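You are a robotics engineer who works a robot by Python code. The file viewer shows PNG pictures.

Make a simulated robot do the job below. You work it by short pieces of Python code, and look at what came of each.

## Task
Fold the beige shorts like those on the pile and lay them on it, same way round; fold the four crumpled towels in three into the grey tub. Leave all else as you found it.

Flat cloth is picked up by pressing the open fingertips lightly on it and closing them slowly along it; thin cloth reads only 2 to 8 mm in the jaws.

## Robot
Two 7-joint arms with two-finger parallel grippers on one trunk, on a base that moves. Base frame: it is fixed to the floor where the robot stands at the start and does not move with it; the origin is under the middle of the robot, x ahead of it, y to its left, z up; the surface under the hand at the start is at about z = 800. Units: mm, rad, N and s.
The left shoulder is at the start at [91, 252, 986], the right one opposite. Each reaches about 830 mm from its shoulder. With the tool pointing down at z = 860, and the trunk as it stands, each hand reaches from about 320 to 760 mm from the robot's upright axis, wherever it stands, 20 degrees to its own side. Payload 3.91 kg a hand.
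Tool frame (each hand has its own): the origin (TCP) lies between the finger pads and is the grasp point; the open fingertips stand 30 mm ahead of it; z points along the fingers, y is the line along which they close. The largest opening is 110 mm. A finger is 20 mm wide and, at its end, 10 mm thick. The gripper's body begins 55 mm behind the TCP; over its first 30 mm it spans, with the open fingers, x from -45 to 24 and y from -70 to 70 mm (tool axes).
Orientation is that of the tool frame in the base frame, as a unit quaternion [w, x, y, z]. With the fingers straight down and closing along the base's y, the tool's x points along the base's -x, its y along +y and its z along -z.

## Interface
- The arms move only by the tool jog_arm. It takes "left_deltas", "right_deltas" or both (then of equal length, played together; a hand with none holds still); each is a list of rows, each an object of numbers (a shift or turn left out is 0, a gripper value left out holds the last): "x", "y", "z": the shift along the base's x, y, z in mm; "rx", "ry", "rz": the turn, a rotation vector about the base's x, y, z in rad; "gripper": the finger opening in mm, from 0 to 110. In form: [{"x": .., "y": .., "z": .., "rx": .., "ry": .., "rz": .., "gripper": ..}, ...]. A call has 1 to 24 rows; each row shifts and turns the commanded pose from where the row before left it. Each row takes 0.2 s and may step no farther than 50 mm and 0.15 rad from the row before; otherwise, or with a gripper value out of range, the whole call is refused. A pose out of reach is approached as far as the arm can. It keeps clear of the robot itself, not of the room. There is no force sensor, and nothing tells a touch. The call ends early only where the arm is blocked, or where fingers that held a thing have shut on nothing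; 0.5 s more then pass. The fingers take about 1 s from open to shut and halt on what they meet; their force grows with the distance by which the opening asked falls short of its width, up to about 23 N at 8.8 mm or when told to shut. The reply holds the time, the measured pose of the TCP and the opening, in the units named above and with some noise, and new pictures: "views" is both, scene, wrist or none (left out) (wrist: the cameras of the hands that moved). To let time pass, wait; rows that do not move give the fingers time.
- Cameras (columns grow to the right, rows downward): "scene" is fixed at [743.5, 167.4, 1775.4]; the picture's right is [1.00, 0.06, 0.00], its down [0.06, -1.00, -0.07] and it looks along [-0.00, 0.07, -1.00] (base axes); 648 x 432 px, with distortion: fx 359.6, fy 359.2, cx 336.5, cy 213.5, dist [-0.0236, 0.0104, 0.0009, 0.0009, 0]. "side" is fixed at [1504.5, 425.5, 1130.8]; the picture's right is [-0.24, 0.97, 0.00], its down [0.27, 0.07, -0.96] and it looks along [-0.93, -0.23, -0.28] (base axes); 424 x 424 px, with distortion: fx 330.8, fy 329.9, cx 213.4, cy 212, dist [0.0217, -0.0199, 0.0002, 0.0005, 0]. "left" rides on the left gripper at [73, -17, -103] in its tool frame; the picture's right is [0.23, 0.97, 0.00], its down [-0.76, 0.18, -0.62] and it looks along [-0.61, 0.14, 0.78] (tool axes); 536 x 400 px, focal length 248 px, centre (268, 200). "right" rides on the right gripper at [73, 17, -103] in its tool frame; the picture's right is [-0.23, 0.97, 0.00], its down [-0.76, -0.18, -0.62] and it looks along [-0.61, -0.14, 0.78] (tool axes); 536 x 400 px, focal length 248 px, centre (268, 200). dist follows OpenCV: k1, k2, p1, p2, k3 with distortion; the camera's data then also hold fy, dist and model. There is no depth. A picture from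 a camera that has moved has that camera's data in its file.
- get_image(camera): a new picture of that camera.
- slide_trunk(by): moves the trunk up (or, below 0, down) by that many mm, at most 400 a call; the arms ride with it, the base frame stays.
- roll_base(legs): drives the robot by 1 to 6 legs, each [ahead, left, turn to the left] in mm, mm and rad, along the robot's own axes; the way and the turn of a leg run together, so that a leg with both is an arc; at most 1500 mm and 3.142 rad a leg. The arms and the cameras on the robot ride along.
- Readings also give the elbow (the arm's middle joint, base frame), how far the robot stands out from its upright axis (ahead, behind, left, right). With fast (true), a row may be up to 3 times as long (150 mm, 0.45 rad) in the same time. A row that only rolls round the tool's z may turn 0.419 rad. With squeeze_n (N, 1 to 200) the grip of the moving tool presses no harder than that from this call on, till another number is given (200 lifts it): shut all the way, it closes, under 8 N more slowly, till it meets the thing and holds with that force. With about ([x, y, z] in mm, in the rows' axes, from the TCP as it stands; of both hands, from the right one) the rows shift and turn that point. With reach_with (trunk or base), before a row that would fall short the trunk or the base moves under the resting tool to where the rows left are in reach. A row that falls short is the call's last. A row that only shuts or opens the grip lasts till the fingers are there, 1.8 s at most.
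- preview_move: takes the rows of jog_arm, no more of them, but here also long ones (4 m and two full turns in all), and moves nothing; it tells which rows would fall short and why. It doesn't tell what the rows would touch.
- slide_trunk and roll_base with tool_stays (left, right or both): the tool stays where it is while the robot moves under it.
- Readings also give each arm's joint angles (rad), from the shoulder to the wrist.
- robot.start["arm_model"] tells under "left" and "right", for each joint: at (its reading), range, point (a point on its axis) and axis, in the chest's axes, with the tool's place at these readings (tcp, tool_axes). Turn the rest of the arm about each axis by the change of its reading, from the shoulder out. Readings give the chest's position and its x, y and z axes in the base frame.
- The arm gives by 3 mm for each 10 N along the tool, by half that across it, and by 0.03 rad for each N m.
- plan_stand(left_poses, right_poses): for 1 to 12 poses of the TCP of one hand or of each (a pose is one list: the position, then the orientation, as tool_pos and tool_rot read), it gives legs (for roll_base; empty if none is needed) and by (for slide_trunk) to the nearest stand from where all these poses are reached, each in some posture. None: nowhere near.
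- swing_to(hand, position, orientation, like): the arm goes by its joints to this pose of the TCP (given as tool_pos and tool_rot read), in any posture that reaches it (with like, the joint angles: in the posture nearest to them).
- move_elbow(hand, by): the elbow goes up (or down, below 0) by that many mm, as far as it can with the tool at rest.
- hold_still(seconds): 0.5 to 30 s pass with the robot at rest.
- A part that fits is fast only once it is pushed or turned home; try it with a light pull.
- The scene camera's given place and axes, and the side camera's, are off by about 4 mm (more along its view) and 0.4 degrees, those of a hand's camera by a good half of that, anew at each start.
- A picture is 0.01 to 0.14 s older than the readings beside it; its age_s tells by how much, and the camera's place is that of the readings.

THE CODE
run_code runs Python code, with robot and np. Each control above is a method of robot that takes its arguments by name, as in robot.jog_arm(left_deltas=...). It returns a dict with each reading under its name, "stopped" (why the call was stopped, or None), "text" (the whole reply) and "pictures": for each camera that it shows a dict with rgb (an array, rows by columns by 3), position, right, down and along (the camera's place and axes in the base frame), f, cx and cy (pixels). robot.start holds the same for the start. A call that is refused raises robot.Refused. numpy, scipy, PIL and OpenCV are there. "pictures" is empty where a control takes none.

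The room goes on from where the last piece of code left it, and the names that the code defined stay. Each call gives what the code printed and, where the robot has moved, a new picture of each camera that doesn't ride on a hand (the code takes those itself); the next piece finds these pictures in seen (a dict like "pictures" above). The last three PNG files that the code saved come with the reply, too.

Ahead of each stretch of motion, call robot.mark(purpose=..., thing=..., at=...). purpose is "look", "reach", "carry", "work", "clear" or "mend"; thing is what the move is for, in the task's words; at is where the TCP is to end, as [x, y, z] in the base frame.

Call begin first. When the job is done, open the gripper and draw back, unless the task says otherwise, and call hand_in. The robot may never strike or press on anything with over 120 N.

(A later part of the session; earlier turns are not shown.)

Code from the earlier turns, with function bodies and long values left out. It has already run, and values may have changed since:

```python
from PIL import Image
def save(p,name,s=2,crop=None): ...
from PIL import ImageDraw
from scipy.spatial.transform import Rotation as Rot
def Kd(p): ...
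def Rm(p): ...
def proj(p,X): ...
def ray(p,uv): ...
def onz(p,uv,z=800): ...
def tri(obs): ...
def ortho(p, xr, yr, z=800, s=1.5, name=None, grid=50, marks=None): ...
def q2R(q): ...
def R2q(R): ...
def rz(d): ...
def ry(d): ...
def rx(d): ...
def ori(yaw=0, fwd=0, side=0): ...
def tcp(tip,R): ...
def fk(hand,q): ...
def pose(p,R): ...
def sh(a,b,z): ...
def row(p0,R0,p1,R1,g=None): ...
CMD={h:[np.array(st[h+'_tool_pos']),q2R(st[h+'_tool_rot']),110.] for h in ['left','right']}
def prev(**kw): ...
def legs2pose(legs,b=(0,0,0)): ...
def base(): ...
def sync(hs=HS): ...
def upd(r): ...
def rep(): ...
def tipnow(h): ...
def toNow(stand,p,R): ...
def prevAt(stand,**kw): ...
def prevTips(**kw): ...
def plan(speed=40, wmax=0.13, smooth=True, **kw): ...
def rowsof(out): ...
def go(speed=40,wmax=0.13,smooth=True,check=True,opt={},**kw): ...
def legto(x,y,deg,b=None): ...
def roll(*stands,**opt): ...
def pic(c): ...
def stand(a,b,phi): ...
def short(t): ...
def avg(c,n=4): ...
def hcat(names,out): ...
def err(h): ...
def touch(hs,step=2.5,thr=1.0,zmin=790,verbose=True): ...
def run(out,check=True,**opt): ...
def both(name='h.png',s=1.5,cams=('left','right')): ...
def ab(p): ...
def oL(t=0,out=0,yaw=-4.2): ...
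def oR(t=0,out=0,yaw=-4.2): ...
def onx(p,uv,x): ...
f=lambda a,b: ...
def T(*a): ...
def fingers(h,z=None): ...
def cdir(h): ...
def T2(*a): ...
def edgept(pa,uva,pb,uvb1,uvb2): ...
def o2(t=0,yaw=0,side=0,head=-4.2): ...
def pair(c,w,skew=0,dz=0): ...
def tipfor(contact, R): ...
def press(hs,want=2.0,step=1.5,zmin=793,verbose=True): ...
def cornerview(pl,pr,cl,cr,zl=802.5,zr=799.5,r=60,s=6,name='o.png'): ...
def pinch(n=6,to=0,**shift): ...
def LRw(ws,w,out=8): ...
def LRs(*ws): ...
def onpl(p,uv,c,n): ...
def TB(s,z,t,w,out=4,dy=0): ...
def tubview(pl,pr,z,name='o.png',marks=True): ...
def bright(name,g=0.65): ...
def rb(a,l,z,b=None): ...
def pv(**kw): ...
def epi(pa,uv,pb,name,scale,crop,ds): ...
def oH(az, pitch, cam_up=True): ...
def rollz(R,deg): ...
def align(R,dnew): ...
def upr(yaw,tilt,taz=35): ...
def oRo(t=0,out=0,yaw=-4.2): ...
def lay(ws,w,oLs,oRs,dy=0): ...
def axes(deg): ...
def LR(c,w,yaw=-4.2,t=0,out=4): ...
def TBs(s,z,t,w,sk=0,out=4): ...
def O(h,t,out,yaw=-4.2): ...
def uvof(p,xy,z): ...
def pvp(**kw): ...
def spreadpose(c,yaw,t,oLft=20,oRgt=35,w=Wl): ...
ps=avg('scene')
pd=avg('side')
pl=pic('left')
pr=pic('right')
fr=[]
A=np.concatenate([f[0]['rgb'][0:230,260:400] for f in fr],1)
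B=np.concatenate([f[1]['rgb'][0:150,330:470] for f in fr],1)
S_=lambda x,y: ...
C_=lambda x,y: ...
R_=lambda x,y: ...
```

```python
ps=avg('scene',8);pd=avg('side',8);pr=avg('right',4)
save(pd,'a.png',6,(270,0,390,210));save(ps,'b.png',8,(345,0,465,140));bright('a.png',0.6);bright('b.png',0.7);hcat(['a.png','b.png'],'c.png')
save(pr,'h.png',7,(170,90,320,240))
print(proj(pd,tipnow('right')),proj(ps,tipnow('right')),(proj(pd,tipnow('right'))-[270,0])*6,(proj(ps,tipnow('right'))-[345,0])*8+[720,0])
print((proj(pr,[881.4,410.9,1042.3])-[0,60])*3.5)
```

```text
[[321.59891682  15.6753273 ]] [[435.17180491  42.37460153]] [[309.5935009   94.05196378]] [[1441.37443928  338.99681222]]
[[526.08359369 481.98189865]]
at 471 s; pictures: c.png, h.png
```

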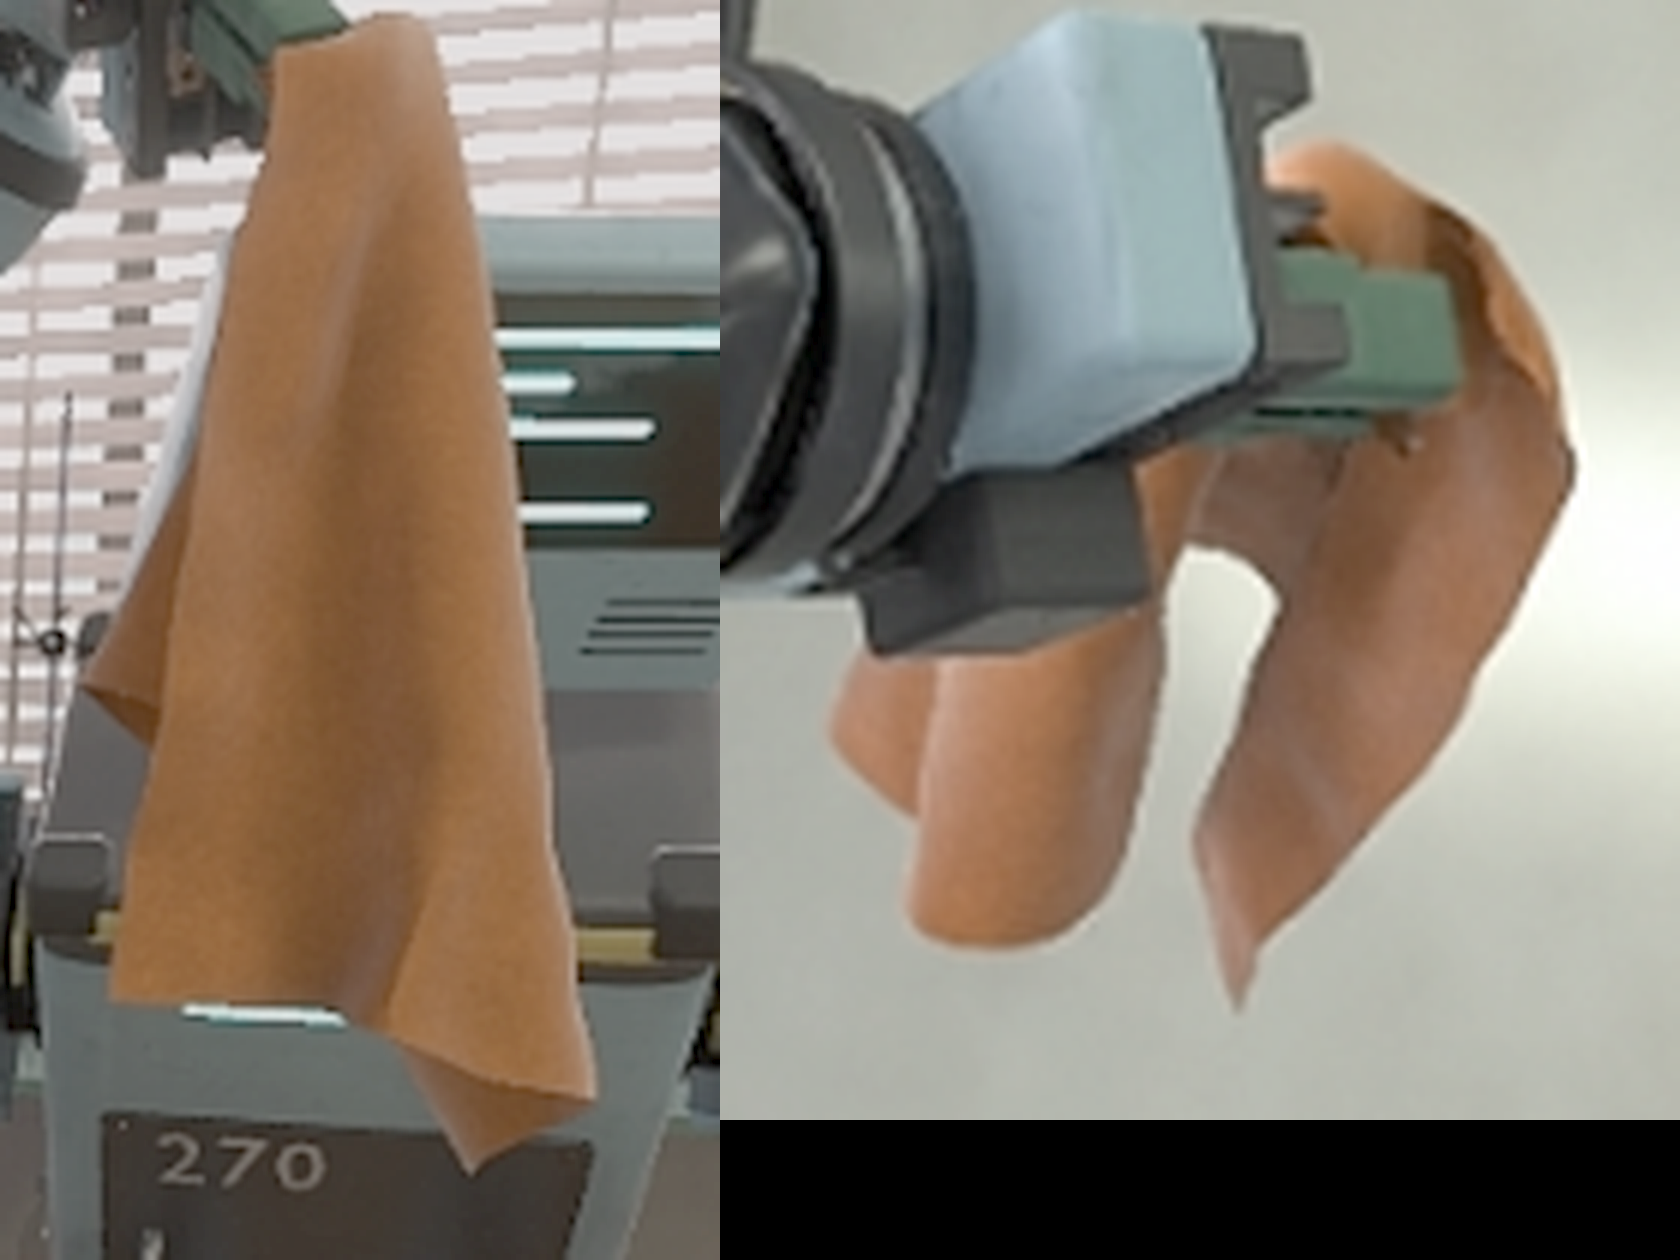

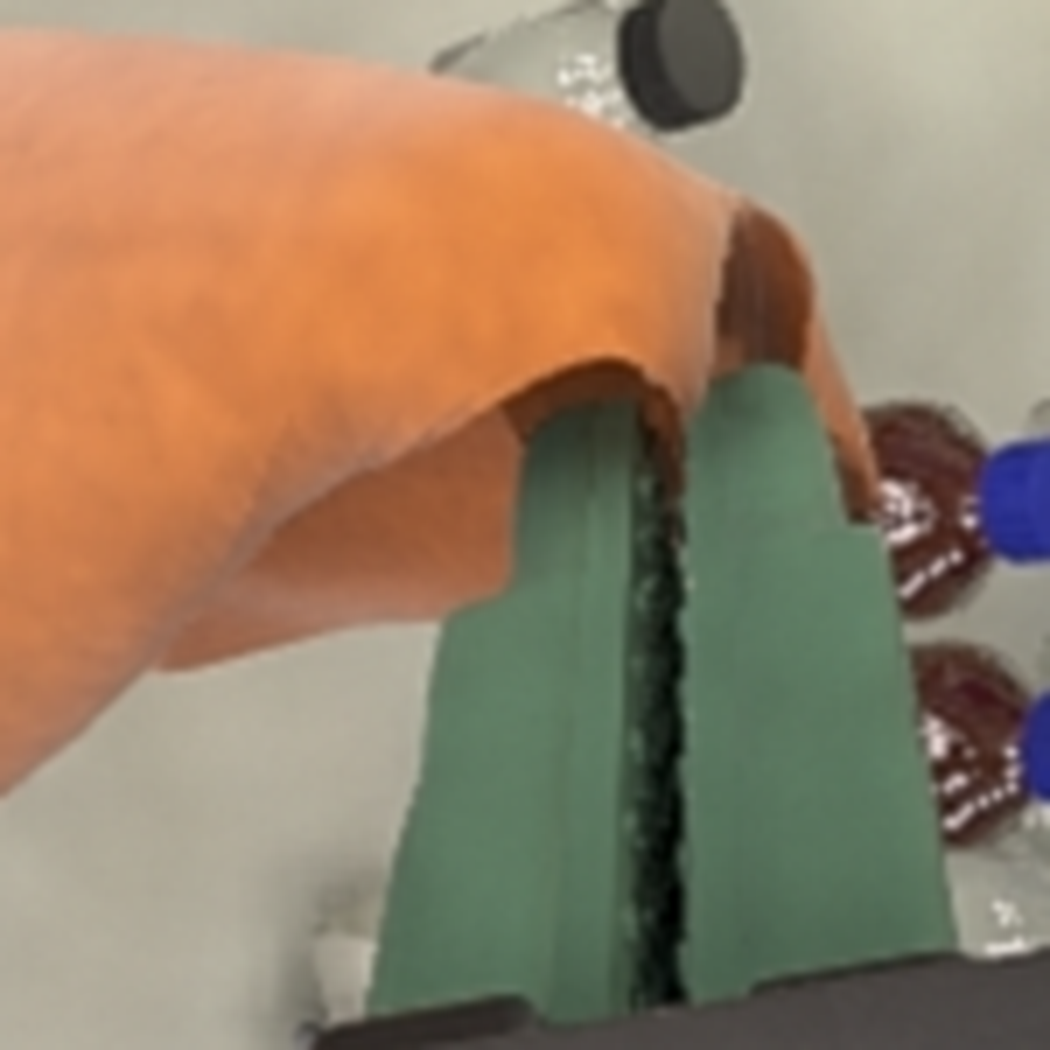

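```python
S6=lambda x,y:(pd,(x,y),6,(270,0));C8=lambda x,y:(ps,(x-720,y),8,(345,0));R35=lambda x,y:(pr,(x,y),3.5,(0,60))
print('top corner',T2(S6(275,45),C8(1575,455)))
print('far corner',T2(S6(112,998),C8(1240,1010)))
print('bottom',T2(S6(472,1172),R35(102,240)))
print('lobe',T2(S6(595,1100),R35(330,125)),T2(S6(595,1100),C8(1340,142)))
for j in robot.start['arm_model']['left']['joints'] if 'joints' in robot.start['arm_model']['left'] else []: print(j['range'])
Bc=np.array([808,532,979.])
for az in (25,15,5,-10):
  for pt in (0,10):
    R=oH(az,pt);d=R.apply([0,0,1]);tip=Bc+d*20+[0,0,14]
    print(az,pt,pv(left=[(tip-d*90,R,44),(tip,R,44)]))
```

```text
top corner (array([ 889.4,  434.9, 1293.3]), [(-3.2, 2.3), (1.3, -4.0)])
far corner (array([ 881.3,  411.2, 1042.3]), [(-1.3, 0.4), (0.1, -1.2)])
bottom (array([807.1, 532.4, 978. ]), [(-0.4, 0.0), (-0.3, -0.7)])
lobe (array([ 877.8,  552.6, 1016.9]), [(-0.6, 0.1), (-0.2, -0.8)]) (array([ 887.6,  590.9, 1044.4]), [(27.3, -13.8), (-5.2, 24.7)])
25 0 (18, 'every row is in reach')
25 10 (17, 'every row is in reach')
15 0 (17, 'every row is in reach')
15 10 (16, 'every row is in reach')
5 0 (15, 'every row is in reach')
5 10 (15, 'every row is in reach')
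-10 0 (14, 'every row is in reach')
-10 10 (13, 'every row is in reach')
at 471 s; pictures: scene, side
```

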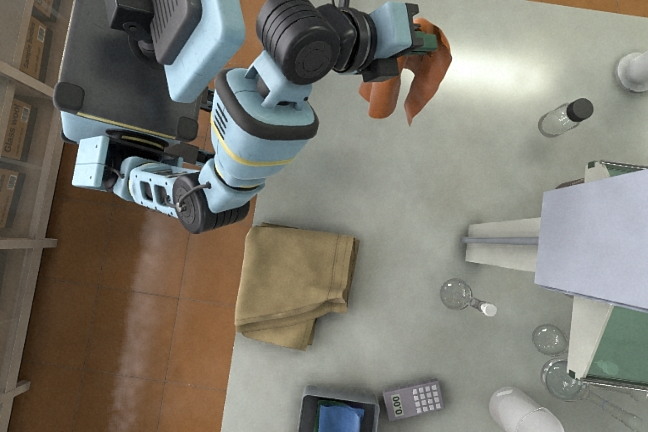

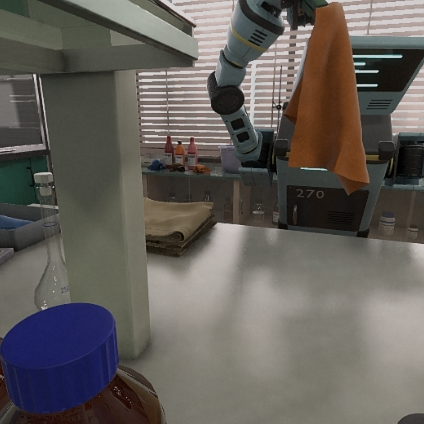

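```python
Bc=np.array([807,532,978.])
Rg=oH(18,0);d=Rg.apply([0,0,1]);tipg=Bc+d*22+[0,0,18]
robot.mark(purpose='reach',thing='orange towel, lowest corner',at=[float(x) for x in tcp(tipg,Rg)])
go(left=[(np.array([738,600,1012.]),oH(-25,20),44),(tipg-d*85,Rg,44)],speed=35)
rep()
pl=avg('left',3);pd=avg('side',3);pr=avg('right',2)
save(pl,'h.png',2.6);bright('h.png',0.7)
save(pd,'a.png',6,(270,90,424,240));bright('a.png',0.6)
```

```text
left tip [746.5 512.5 995.8] err [-0.6 -0.1 -0.3] [-0.001 -0.004 -0.   ] gap 44.0 q [ 2.87 -0.16 -2.03  1.96 -2.22  2.01  2.34] elb [576.1, 691.1, 1176.9]
right tip [ 864.1  450.4 1290.4] err [-0.2  0.1  0.1] [0.001 0.    0.002] gap 2.8 q [ 2.84  0.21 -1.17  0.95 -1.7   1.42 -0.93] elb [540.1, 223.0, 1192.9]
base [210.0, 541.0, -0.068] chest [285.1, 537.2, 999.5] t 474.5 stopped None
at 475 s; pictures: scene, side, h.png, a.png
```

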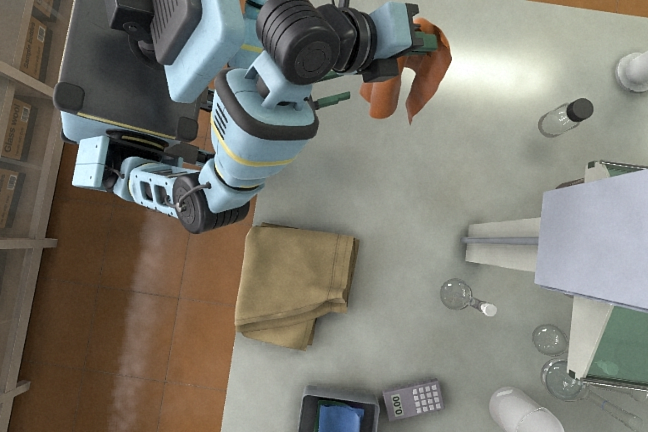

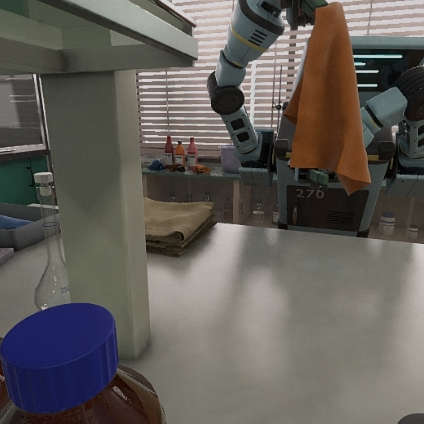

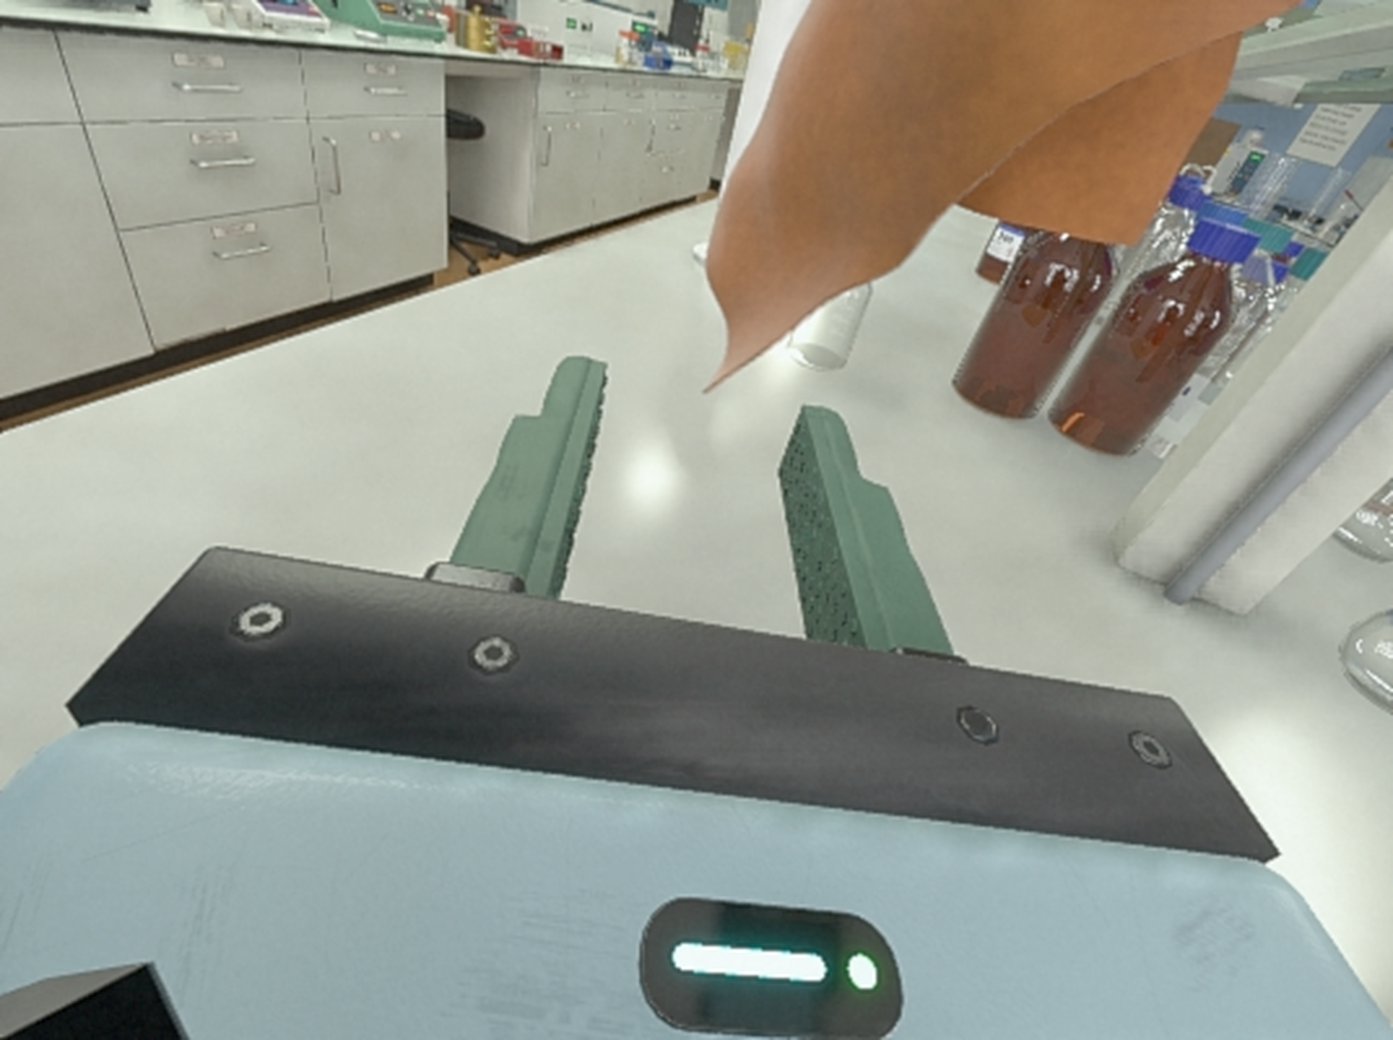

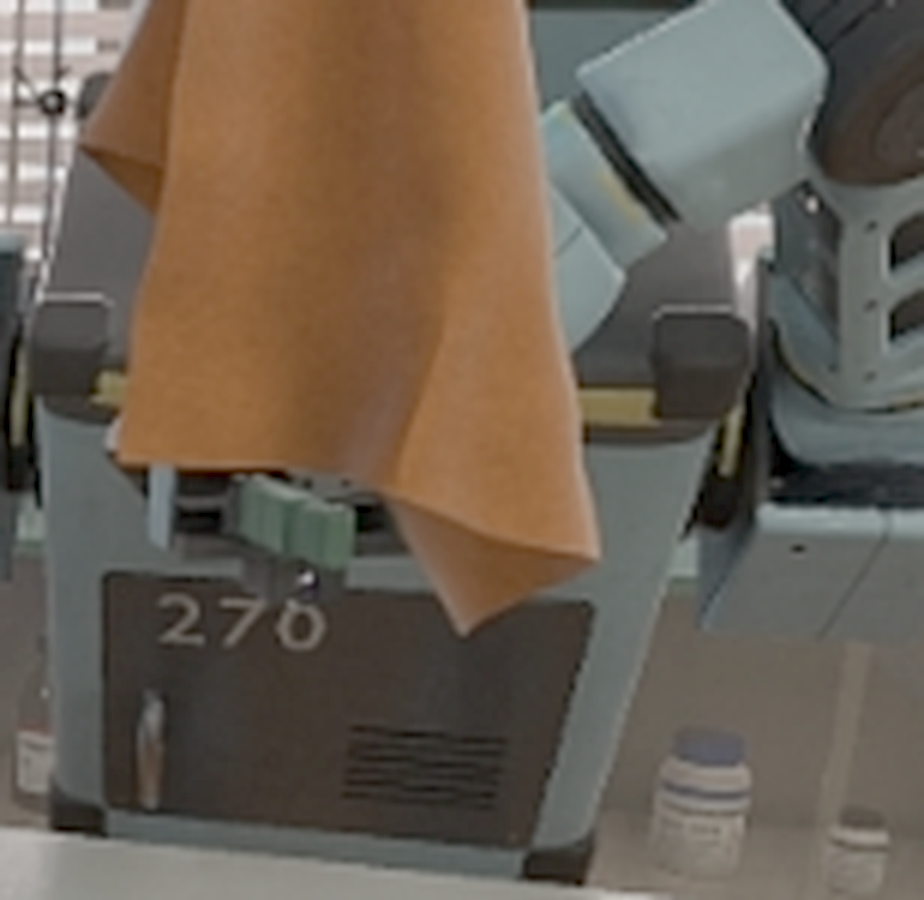

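```python
L26=lambda x,y:(pl,(x,y),2.6,(0,0));S6b=lambda x,y:(pd,(x,y),6,(270,90))
print(T2(L26(704,393),S6b(466,634)),T2(L26(704,393),R35(102,240)),T2(L26(704,393),R35(102,240),S6b(466,634)))
print('lobe',T2(L26(707,265),S6b(598,558)),T2(L26(707,265),R35(330,125)))
print('kink',T2(L26(895,268),R35(122,325)),T2(L26(895,268),S6b(385,495)))
print('far',T2(L26(1137,245),S6b(117,458)))
save(pr,'a.png',3.5,(0,60,340,280))
I=Image.open('h.png').convert('RGB');D=ImageDraw.Draw(I)
for s_ in (-20,0,20):
  for dz in (-10,10):
    q=proj(pl,tipg+[0,0,dz]+Rg.apply([0,s_,0]))[0]*2.6;D.ellipse([q[0]-3,q[1]-3,q[0]+3,q[1]+3],fill=(255,0,0))
I.crop((450,0,1250,700)).save('h.png')
```

```text
(array([806.1, 527.1, 975.1]), [(-4.2, -4.0), (-2.5, 0.8)]) (array([808.3, 527.7, 972. ]), [(-4.8, -2.1), (2.6, 3.7)]) (array([807.1, 528.7, 975.1]), [(-5.5, -5.1), (1.1, 2.7), (-1.6, 1.0)])
lobe (array([ 853.5,  550.9, 1005.8]), [(-6.1, -11.0), (-5.5, 3.8)]) (array([887.6, 554. , 988.3]), [(-2.9, -1.3), (1.6, 2.6)])
kink (array([ 793.7,  490.4, 1031.1]), [(-13.0, -5.7), (4.1, 8.7)]) (array([ 828.8,  489.3, 1024.8]), [(-10.5, -6.4), (-5.3, 0.7)])
far (array([ 862. ,  413.3, 1042.4]), [(-3.3, 1.8), (-0.7, -1.1)])
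at 475 s; pictures: a.png, h.png
```

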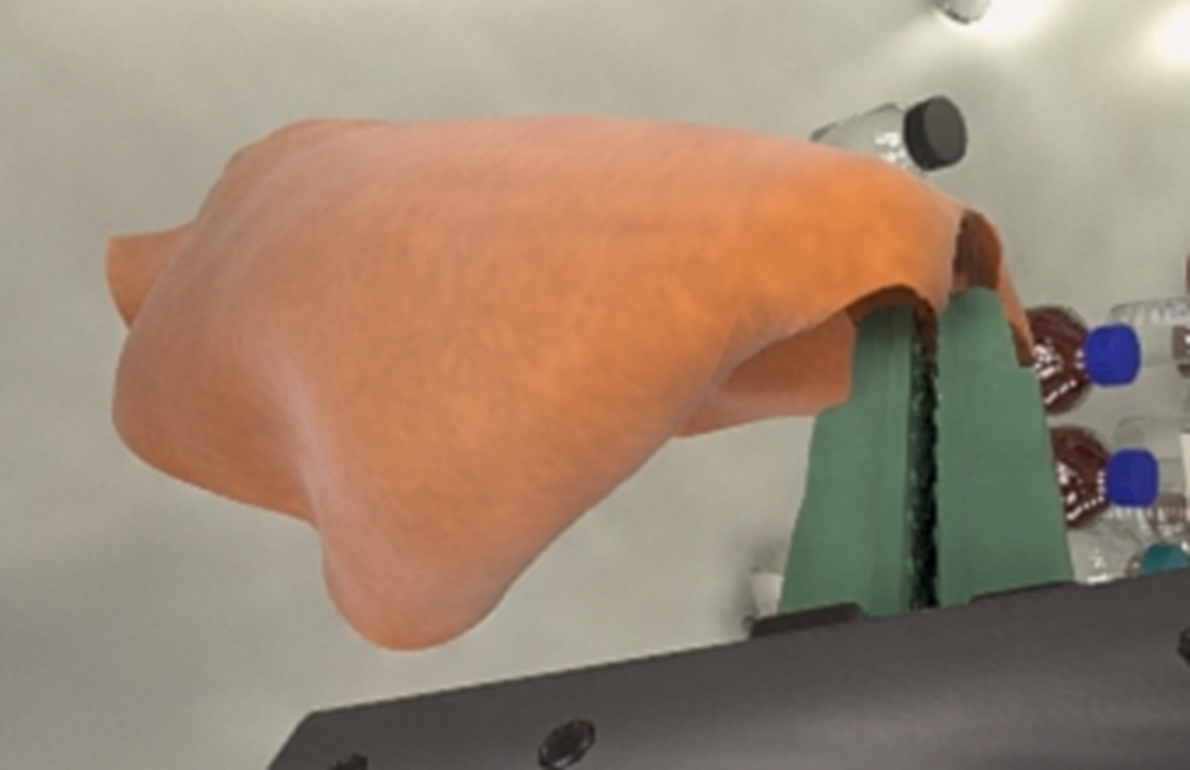

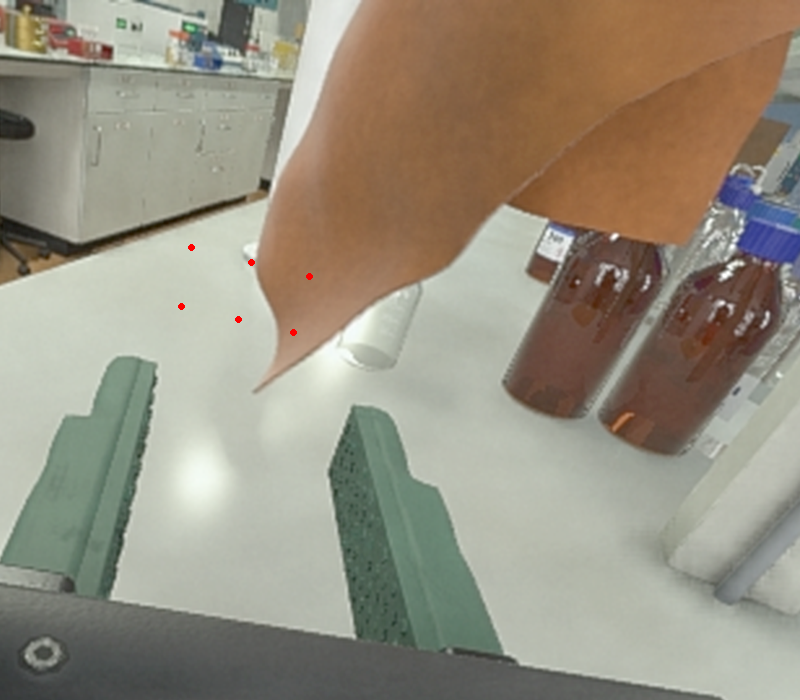

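```python
r_=ray(pl,np.array([704,393])/2.6)[0];o=np.array(pl['position']);Bc=o+r_*(807-o[0])/r_[0];print(Bc)
Rg=rollz(oH(20,0),24);print(Rg.as_matrix().round(2))
d=Rg.apply([0,0,1]);tipg=Bc+np.array([10,-1,17])+d*16
print(tipg,pv(left=[(tipg-d*45,Rg,44),(tipg,Rg,44)]))
```

```text
[807.         522.84966732 972.41721422]
[[ 0.14  0.31  0.94]
 [-0.38 -0.86  0.34]
 [ 0.91 -0.41 -0.  ]]
[832.03508193 527.32198961 989.41721422] (5, 'every row is in reach')
at 475 s; pictures: scene, side
```

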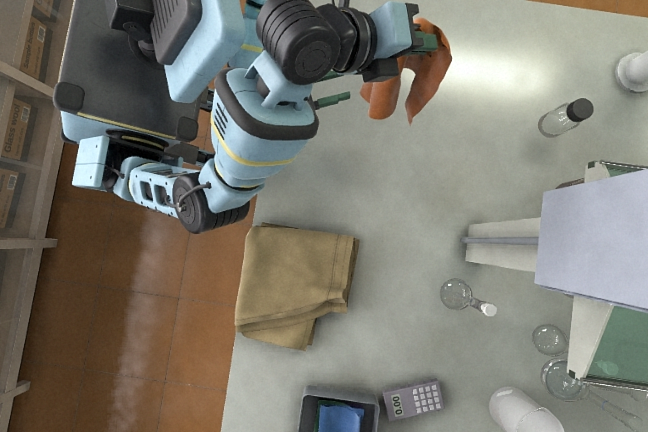

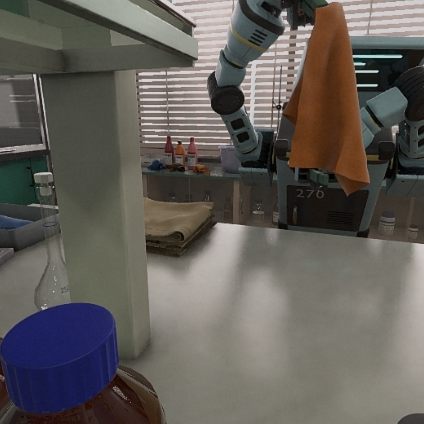

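```python
robot.mark(purpose='reach',thing='orange towel, lowest corner',at=[float(x) for x in tcp(tipg,Rg)])
go(left=[(tipg-d*45,Rg,44),(tipg,Rg,44)],speed=22)
rep()
pl=avg('left',3);pd=avg('side',3);pr=avg('right',2)
save(pl,'h.png',3,(120,0,440,280));bright('h.png',0.7)
save(pd,'a.png',7,(290,130,400,230));bright('a.png',0.6);hcat(['h.png','a.png'],'c.png')
```

```text
left tip [831.9 527.5 989.3] err [-0.1  0.1 -0.1] [0.    0.001 0.   ] gap 44.0 q [ 2.83 -0.12 -2.18  1.76 -2.3   1.8   1.84] elb [587.8, 702.8, 1166.1]
right tip [ 864.2  450.  1290.3] err [-0.1 -0.2  0. ] [0.001 0.001 0.001] gap 2.8 q [ 2.84  0.21 -1.17  0.95 -1.7   1.42 -0.93] elb [540.1, 223.0, 1192.9]
base [210.0, 541.0, -0.068] chest [285.1, 537.1, 999.5] t 477.2 stopped None
at 477 s; pictures: scene, side, c.png
```

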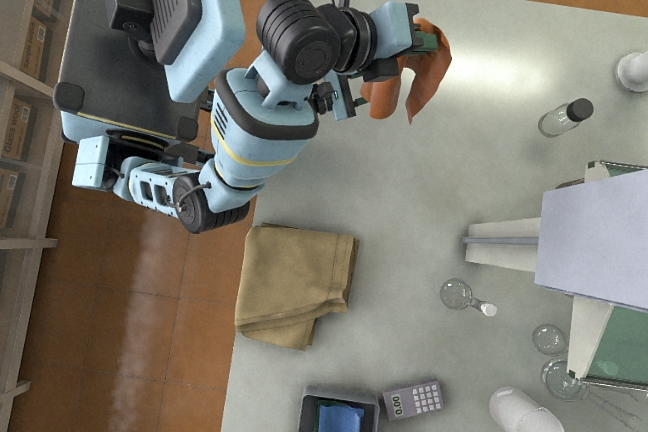

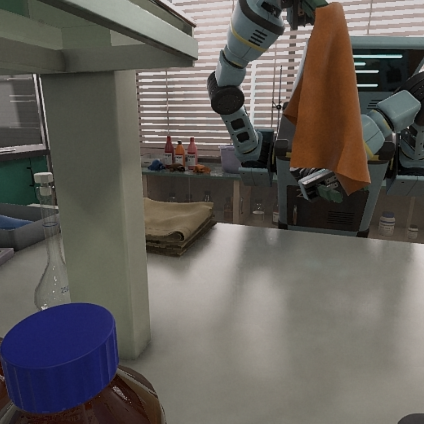

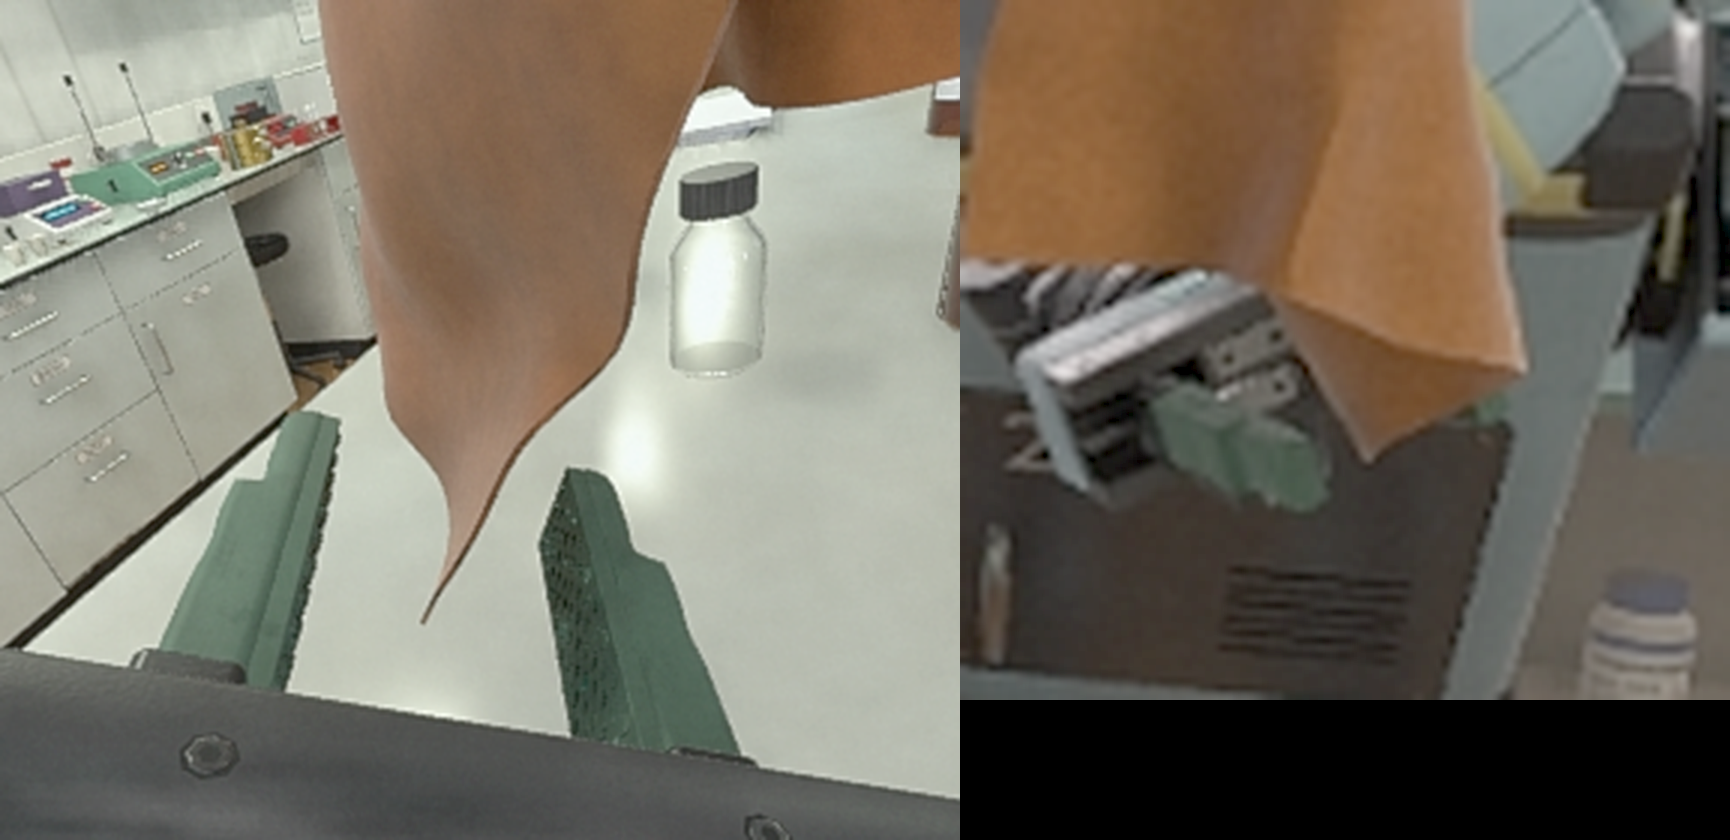

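```python
r2=ray(pl,np.array([120+423/3,624/3]))[0];o2=np.array(pl['position'])
A=np.stack([r_,-r2],1);tt=np.linalg.lstsq(A,o2-o,rcond=None)[0];X1=o+r_*tt[0];X2=o2+r2*tt[1];print(X1,X2)
print('tool frame (from tip)',Rg.inv().apply((X1+X2)/2-tipnow('left')))
X=T2((pl,(423,624),3,(120,0)),(pd,(1368-960,460),7,(290,130)));print(X,Rg.inv().apply(X[0]-tipnow('left')))
save(pr,'a.png',6,(0,80,150,230))
for h in ('left',):
    print((proj(pr,tipnow(h)+Rg.apply([0,-27,0]))-[0,80])*6)
```

```text
[804.37062461 522.36581752 973.73645693] [804.77689664 523.77601694 975.06340486]
tool frame (from tip) [-15.91438232   1.17710479 -27.25915337]
(array([807.4, 528.9, 975. ]), [(-6.5, -3.6), (-2.0, 1.0)]) [-17.20094644  -3.18789146 -22.60969336]
[[239.98113807 155.31841487]]
at 477 s; pictures: a.png
```

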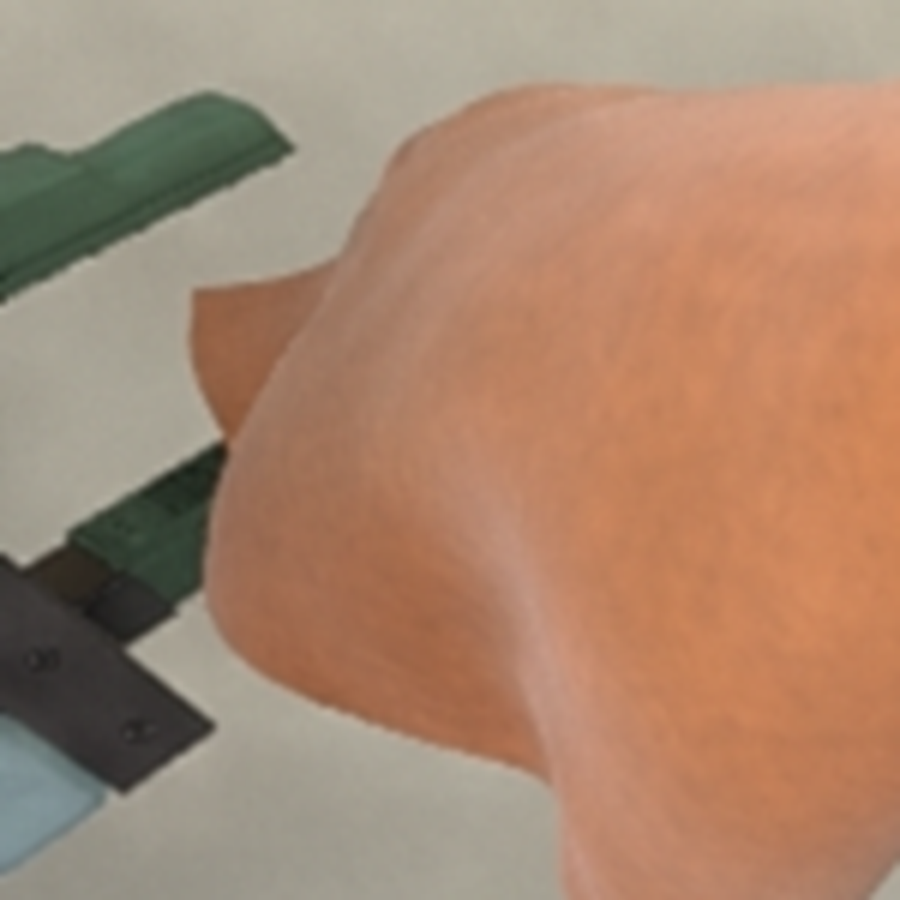

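```python
robot.mark(purpose='reach',thing='orange towel, lowest corner',at=[float(x) for x in CMD['left'][0]])
pinch(n=4,left=[0,0,0]);rep()
def oZ(lean,laz,beta):
    # tool leaning from straight down by lean towards azimuth laz, camera side towards azimuth beta
    R0=rz(beta)*Rot.from_matrix(np.array([[1,0,0],[0,-1,0],[0,0,-1.]]))
    a=np.radians(lean);b=np.radians(laz)
    return align(R0,[np.sin(a)*np.cos(b),np.sin(a)*np.sin(b),-np.cos(a)])
for lean,laz in ((20,-30),(25,-20),(28,-10)):
    Rf=oZ(lean,laz,-65)
    LW=[(np.array([830,560,1050.]),rollz(oH(12,22),42)),(np.array([820,580,1130.]),rollz(oH(0,45),52)),(np.array([810,570,1182.]),Rf),(np.array([807,555,1182.]),Rf)]
    RW=[(np.array([850,370,1270.]),rollz(oH(25,32),-70)),(np.array([820,310,1200.]),rollz(oH(30,32),-60)),(np.array([790,315,1080.]),rollz(oH(38,30),-40)),(np.array([765,385,965.]),rollz(oH(45,25),-15))]
    print(lean,laz,pv(left=LW,right=RW,speed=30))
print(rollz(oH(23,33),-75).as_matrix().round(2),CMD['right'][1].as_matrix().round(2))
pl=pic('left');save(pl,'h.png',2);bright('h.png',0.7)
```

```text
left tip [832.  527.5 989.3] err [-0.   0.1 -0.1] [0.    0.001 0.   ] gap 2.0 q [ 2.83 -0.12 -2.18  1.76 -2.3   1.8   1.84] elb [587.8, 702.8, 1166.1]
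right tip [ 864.3  450.1 1290.2] err [ 0.  -0.1 -0.1] [0.001 0.001 0.001] gap 2.8 q [ 2.84  0.21 -1.17  0.95 -1.7   1.42 -0.93] elb [540.1, 223.0, 1192.9]
base [210.0, 541.0, -0.068] chest [285.2, 537.2, 999.5] t 478.5 stopped None
20 -30 (17, 'every row is in reach')
25 -20 (17, 'every row is in reach')
28 -10 (17, 'every row is in reach')
[[-0.25  0.59  0.77]
 [ 0.94 -0.03  0.33]
 [ 0.22  0.81 -0.54]] [[-0.24  0.59  0.77]
 [ 0.95 -0.04  0.32]
 [ 0.22  0.81 -0.55]]
at 479 s; pictures: scene, side, h.png
```

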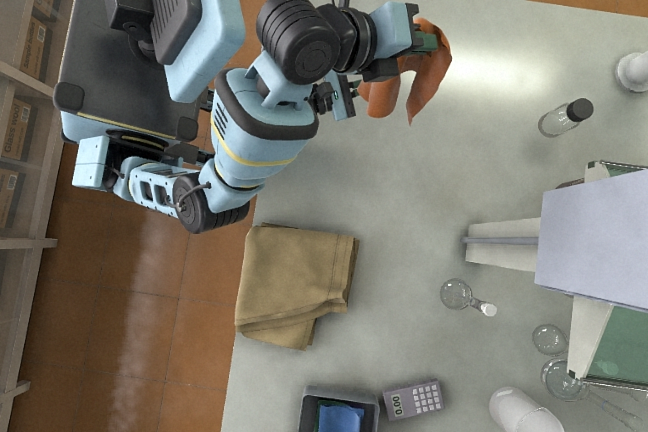

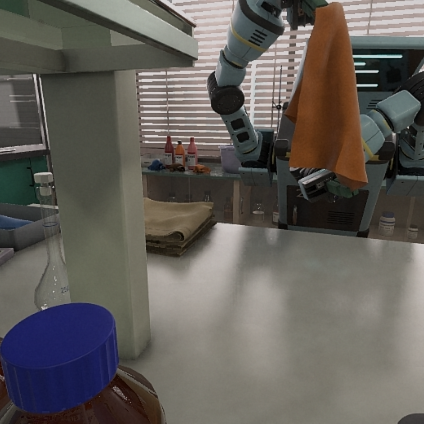

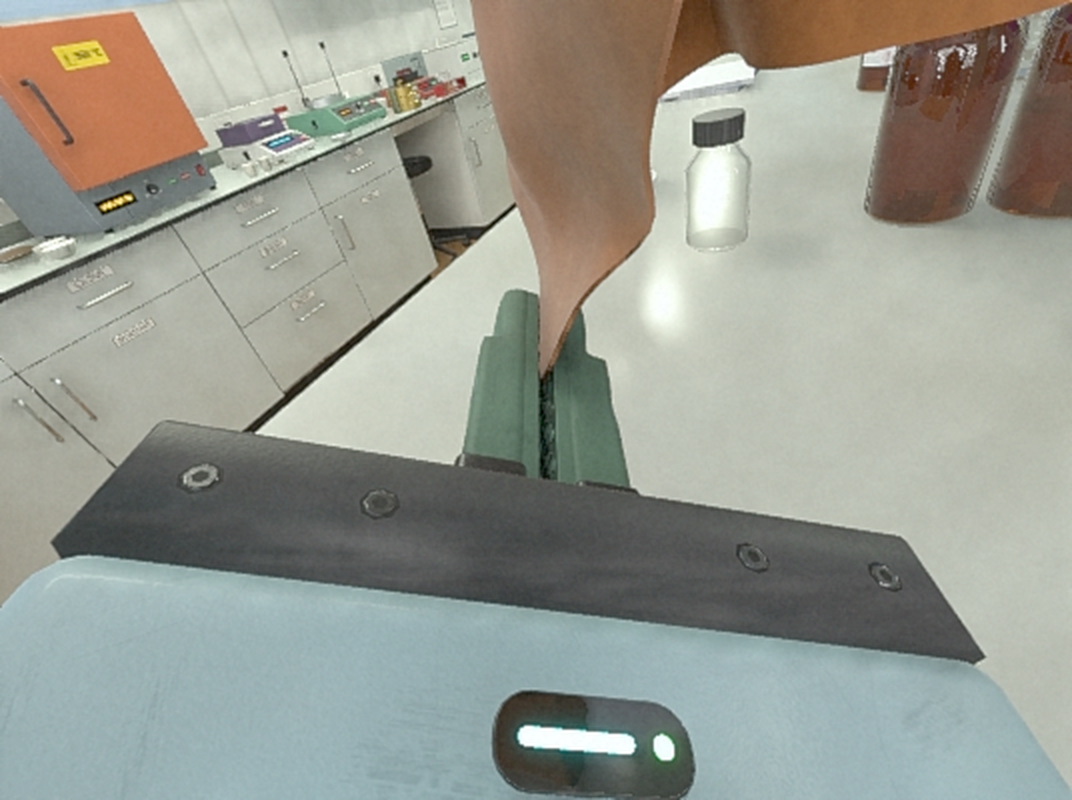

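```python
Rf=oZ(25,-20,-65)
LW=[(np.array([830,560,1050.]),rollz(oH(12,22),42)),(np.array([820,580,1130.]),rollz(oH(0,45),52)),(np.array([810,570,1182.]),Rf),(np.array([807,555,1182.]),Rf)]
RW=[(np.array([850,370,1270.]),rollz(oH(25,32),-70)),(np.array([820,310,1200.]),rollz(oH(30,32),-60)),(np.array([790,315,1080.]),rollz(oH(38,30),-40)),(np.array([765,385,965.]),rollz(oH(45,25),-15))]
out=plan(speed=26,left=LW,right=RW)
dd=[np.linalg.norm((a[0]+30*a[1].apply([0,0,1]))-(b[0]+30*b[1].apply([0,0,1]))) for a,b in zip(out['left'],out['right'])];print(np.round(dd))
assert max(dd)<316 and min(dd)>240
robot.mark(purpose='work',thing='orange towel (hand over to hang from a corner)',at=[float(x) for x in tcp(*LW[-1])])
run(out,True);rep()
pl=pic('left');pr=pic('right');pd=pic('side');ps=pic('scene')
save(np.concatenate([pl['rgb'],pr['rgb']],1),'h.png',1.6);bright('h.png',0.75)
save(pd,'a.png',4,(200,20,424,280));save(ps,'b.png',4.5,(280,0,460,230));hcat(['a.png','b.png'],'c.png');bright('c.png',0.7)
```

```text
[302. 295. 291. 288. 281. 274. 271. 273. 271. 266. 263. 265. 269. 271.
 269. 267. 269. 273. 279.]
left tip [ 806.7  555.1 1181.9] err [-0.4 -0.  -0.1] [ 0.004 -0.002  0.002] gap 2.0 q [ 2.84  0.15 -1.3   0.96 -1.48  1.85 -0.17] elb [583.2, 790.1, 1193.1]
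right tip [764.2 384.8 965.8] err [-0.8 -0.3  0.7] [ 0.003 -0.001  0.   ] gap 2.8 q [ 1.92  1.   -0.99  2.18 -1.86  0.85  0.11] elb [461.8, 5.0, 946.0]
base [210.0, 541.0, -0.068] chest [285.0, 537.2, 999.9] t 483.1 stopped None
at 483 s; pictures: scene, side, h.png, c.png
```

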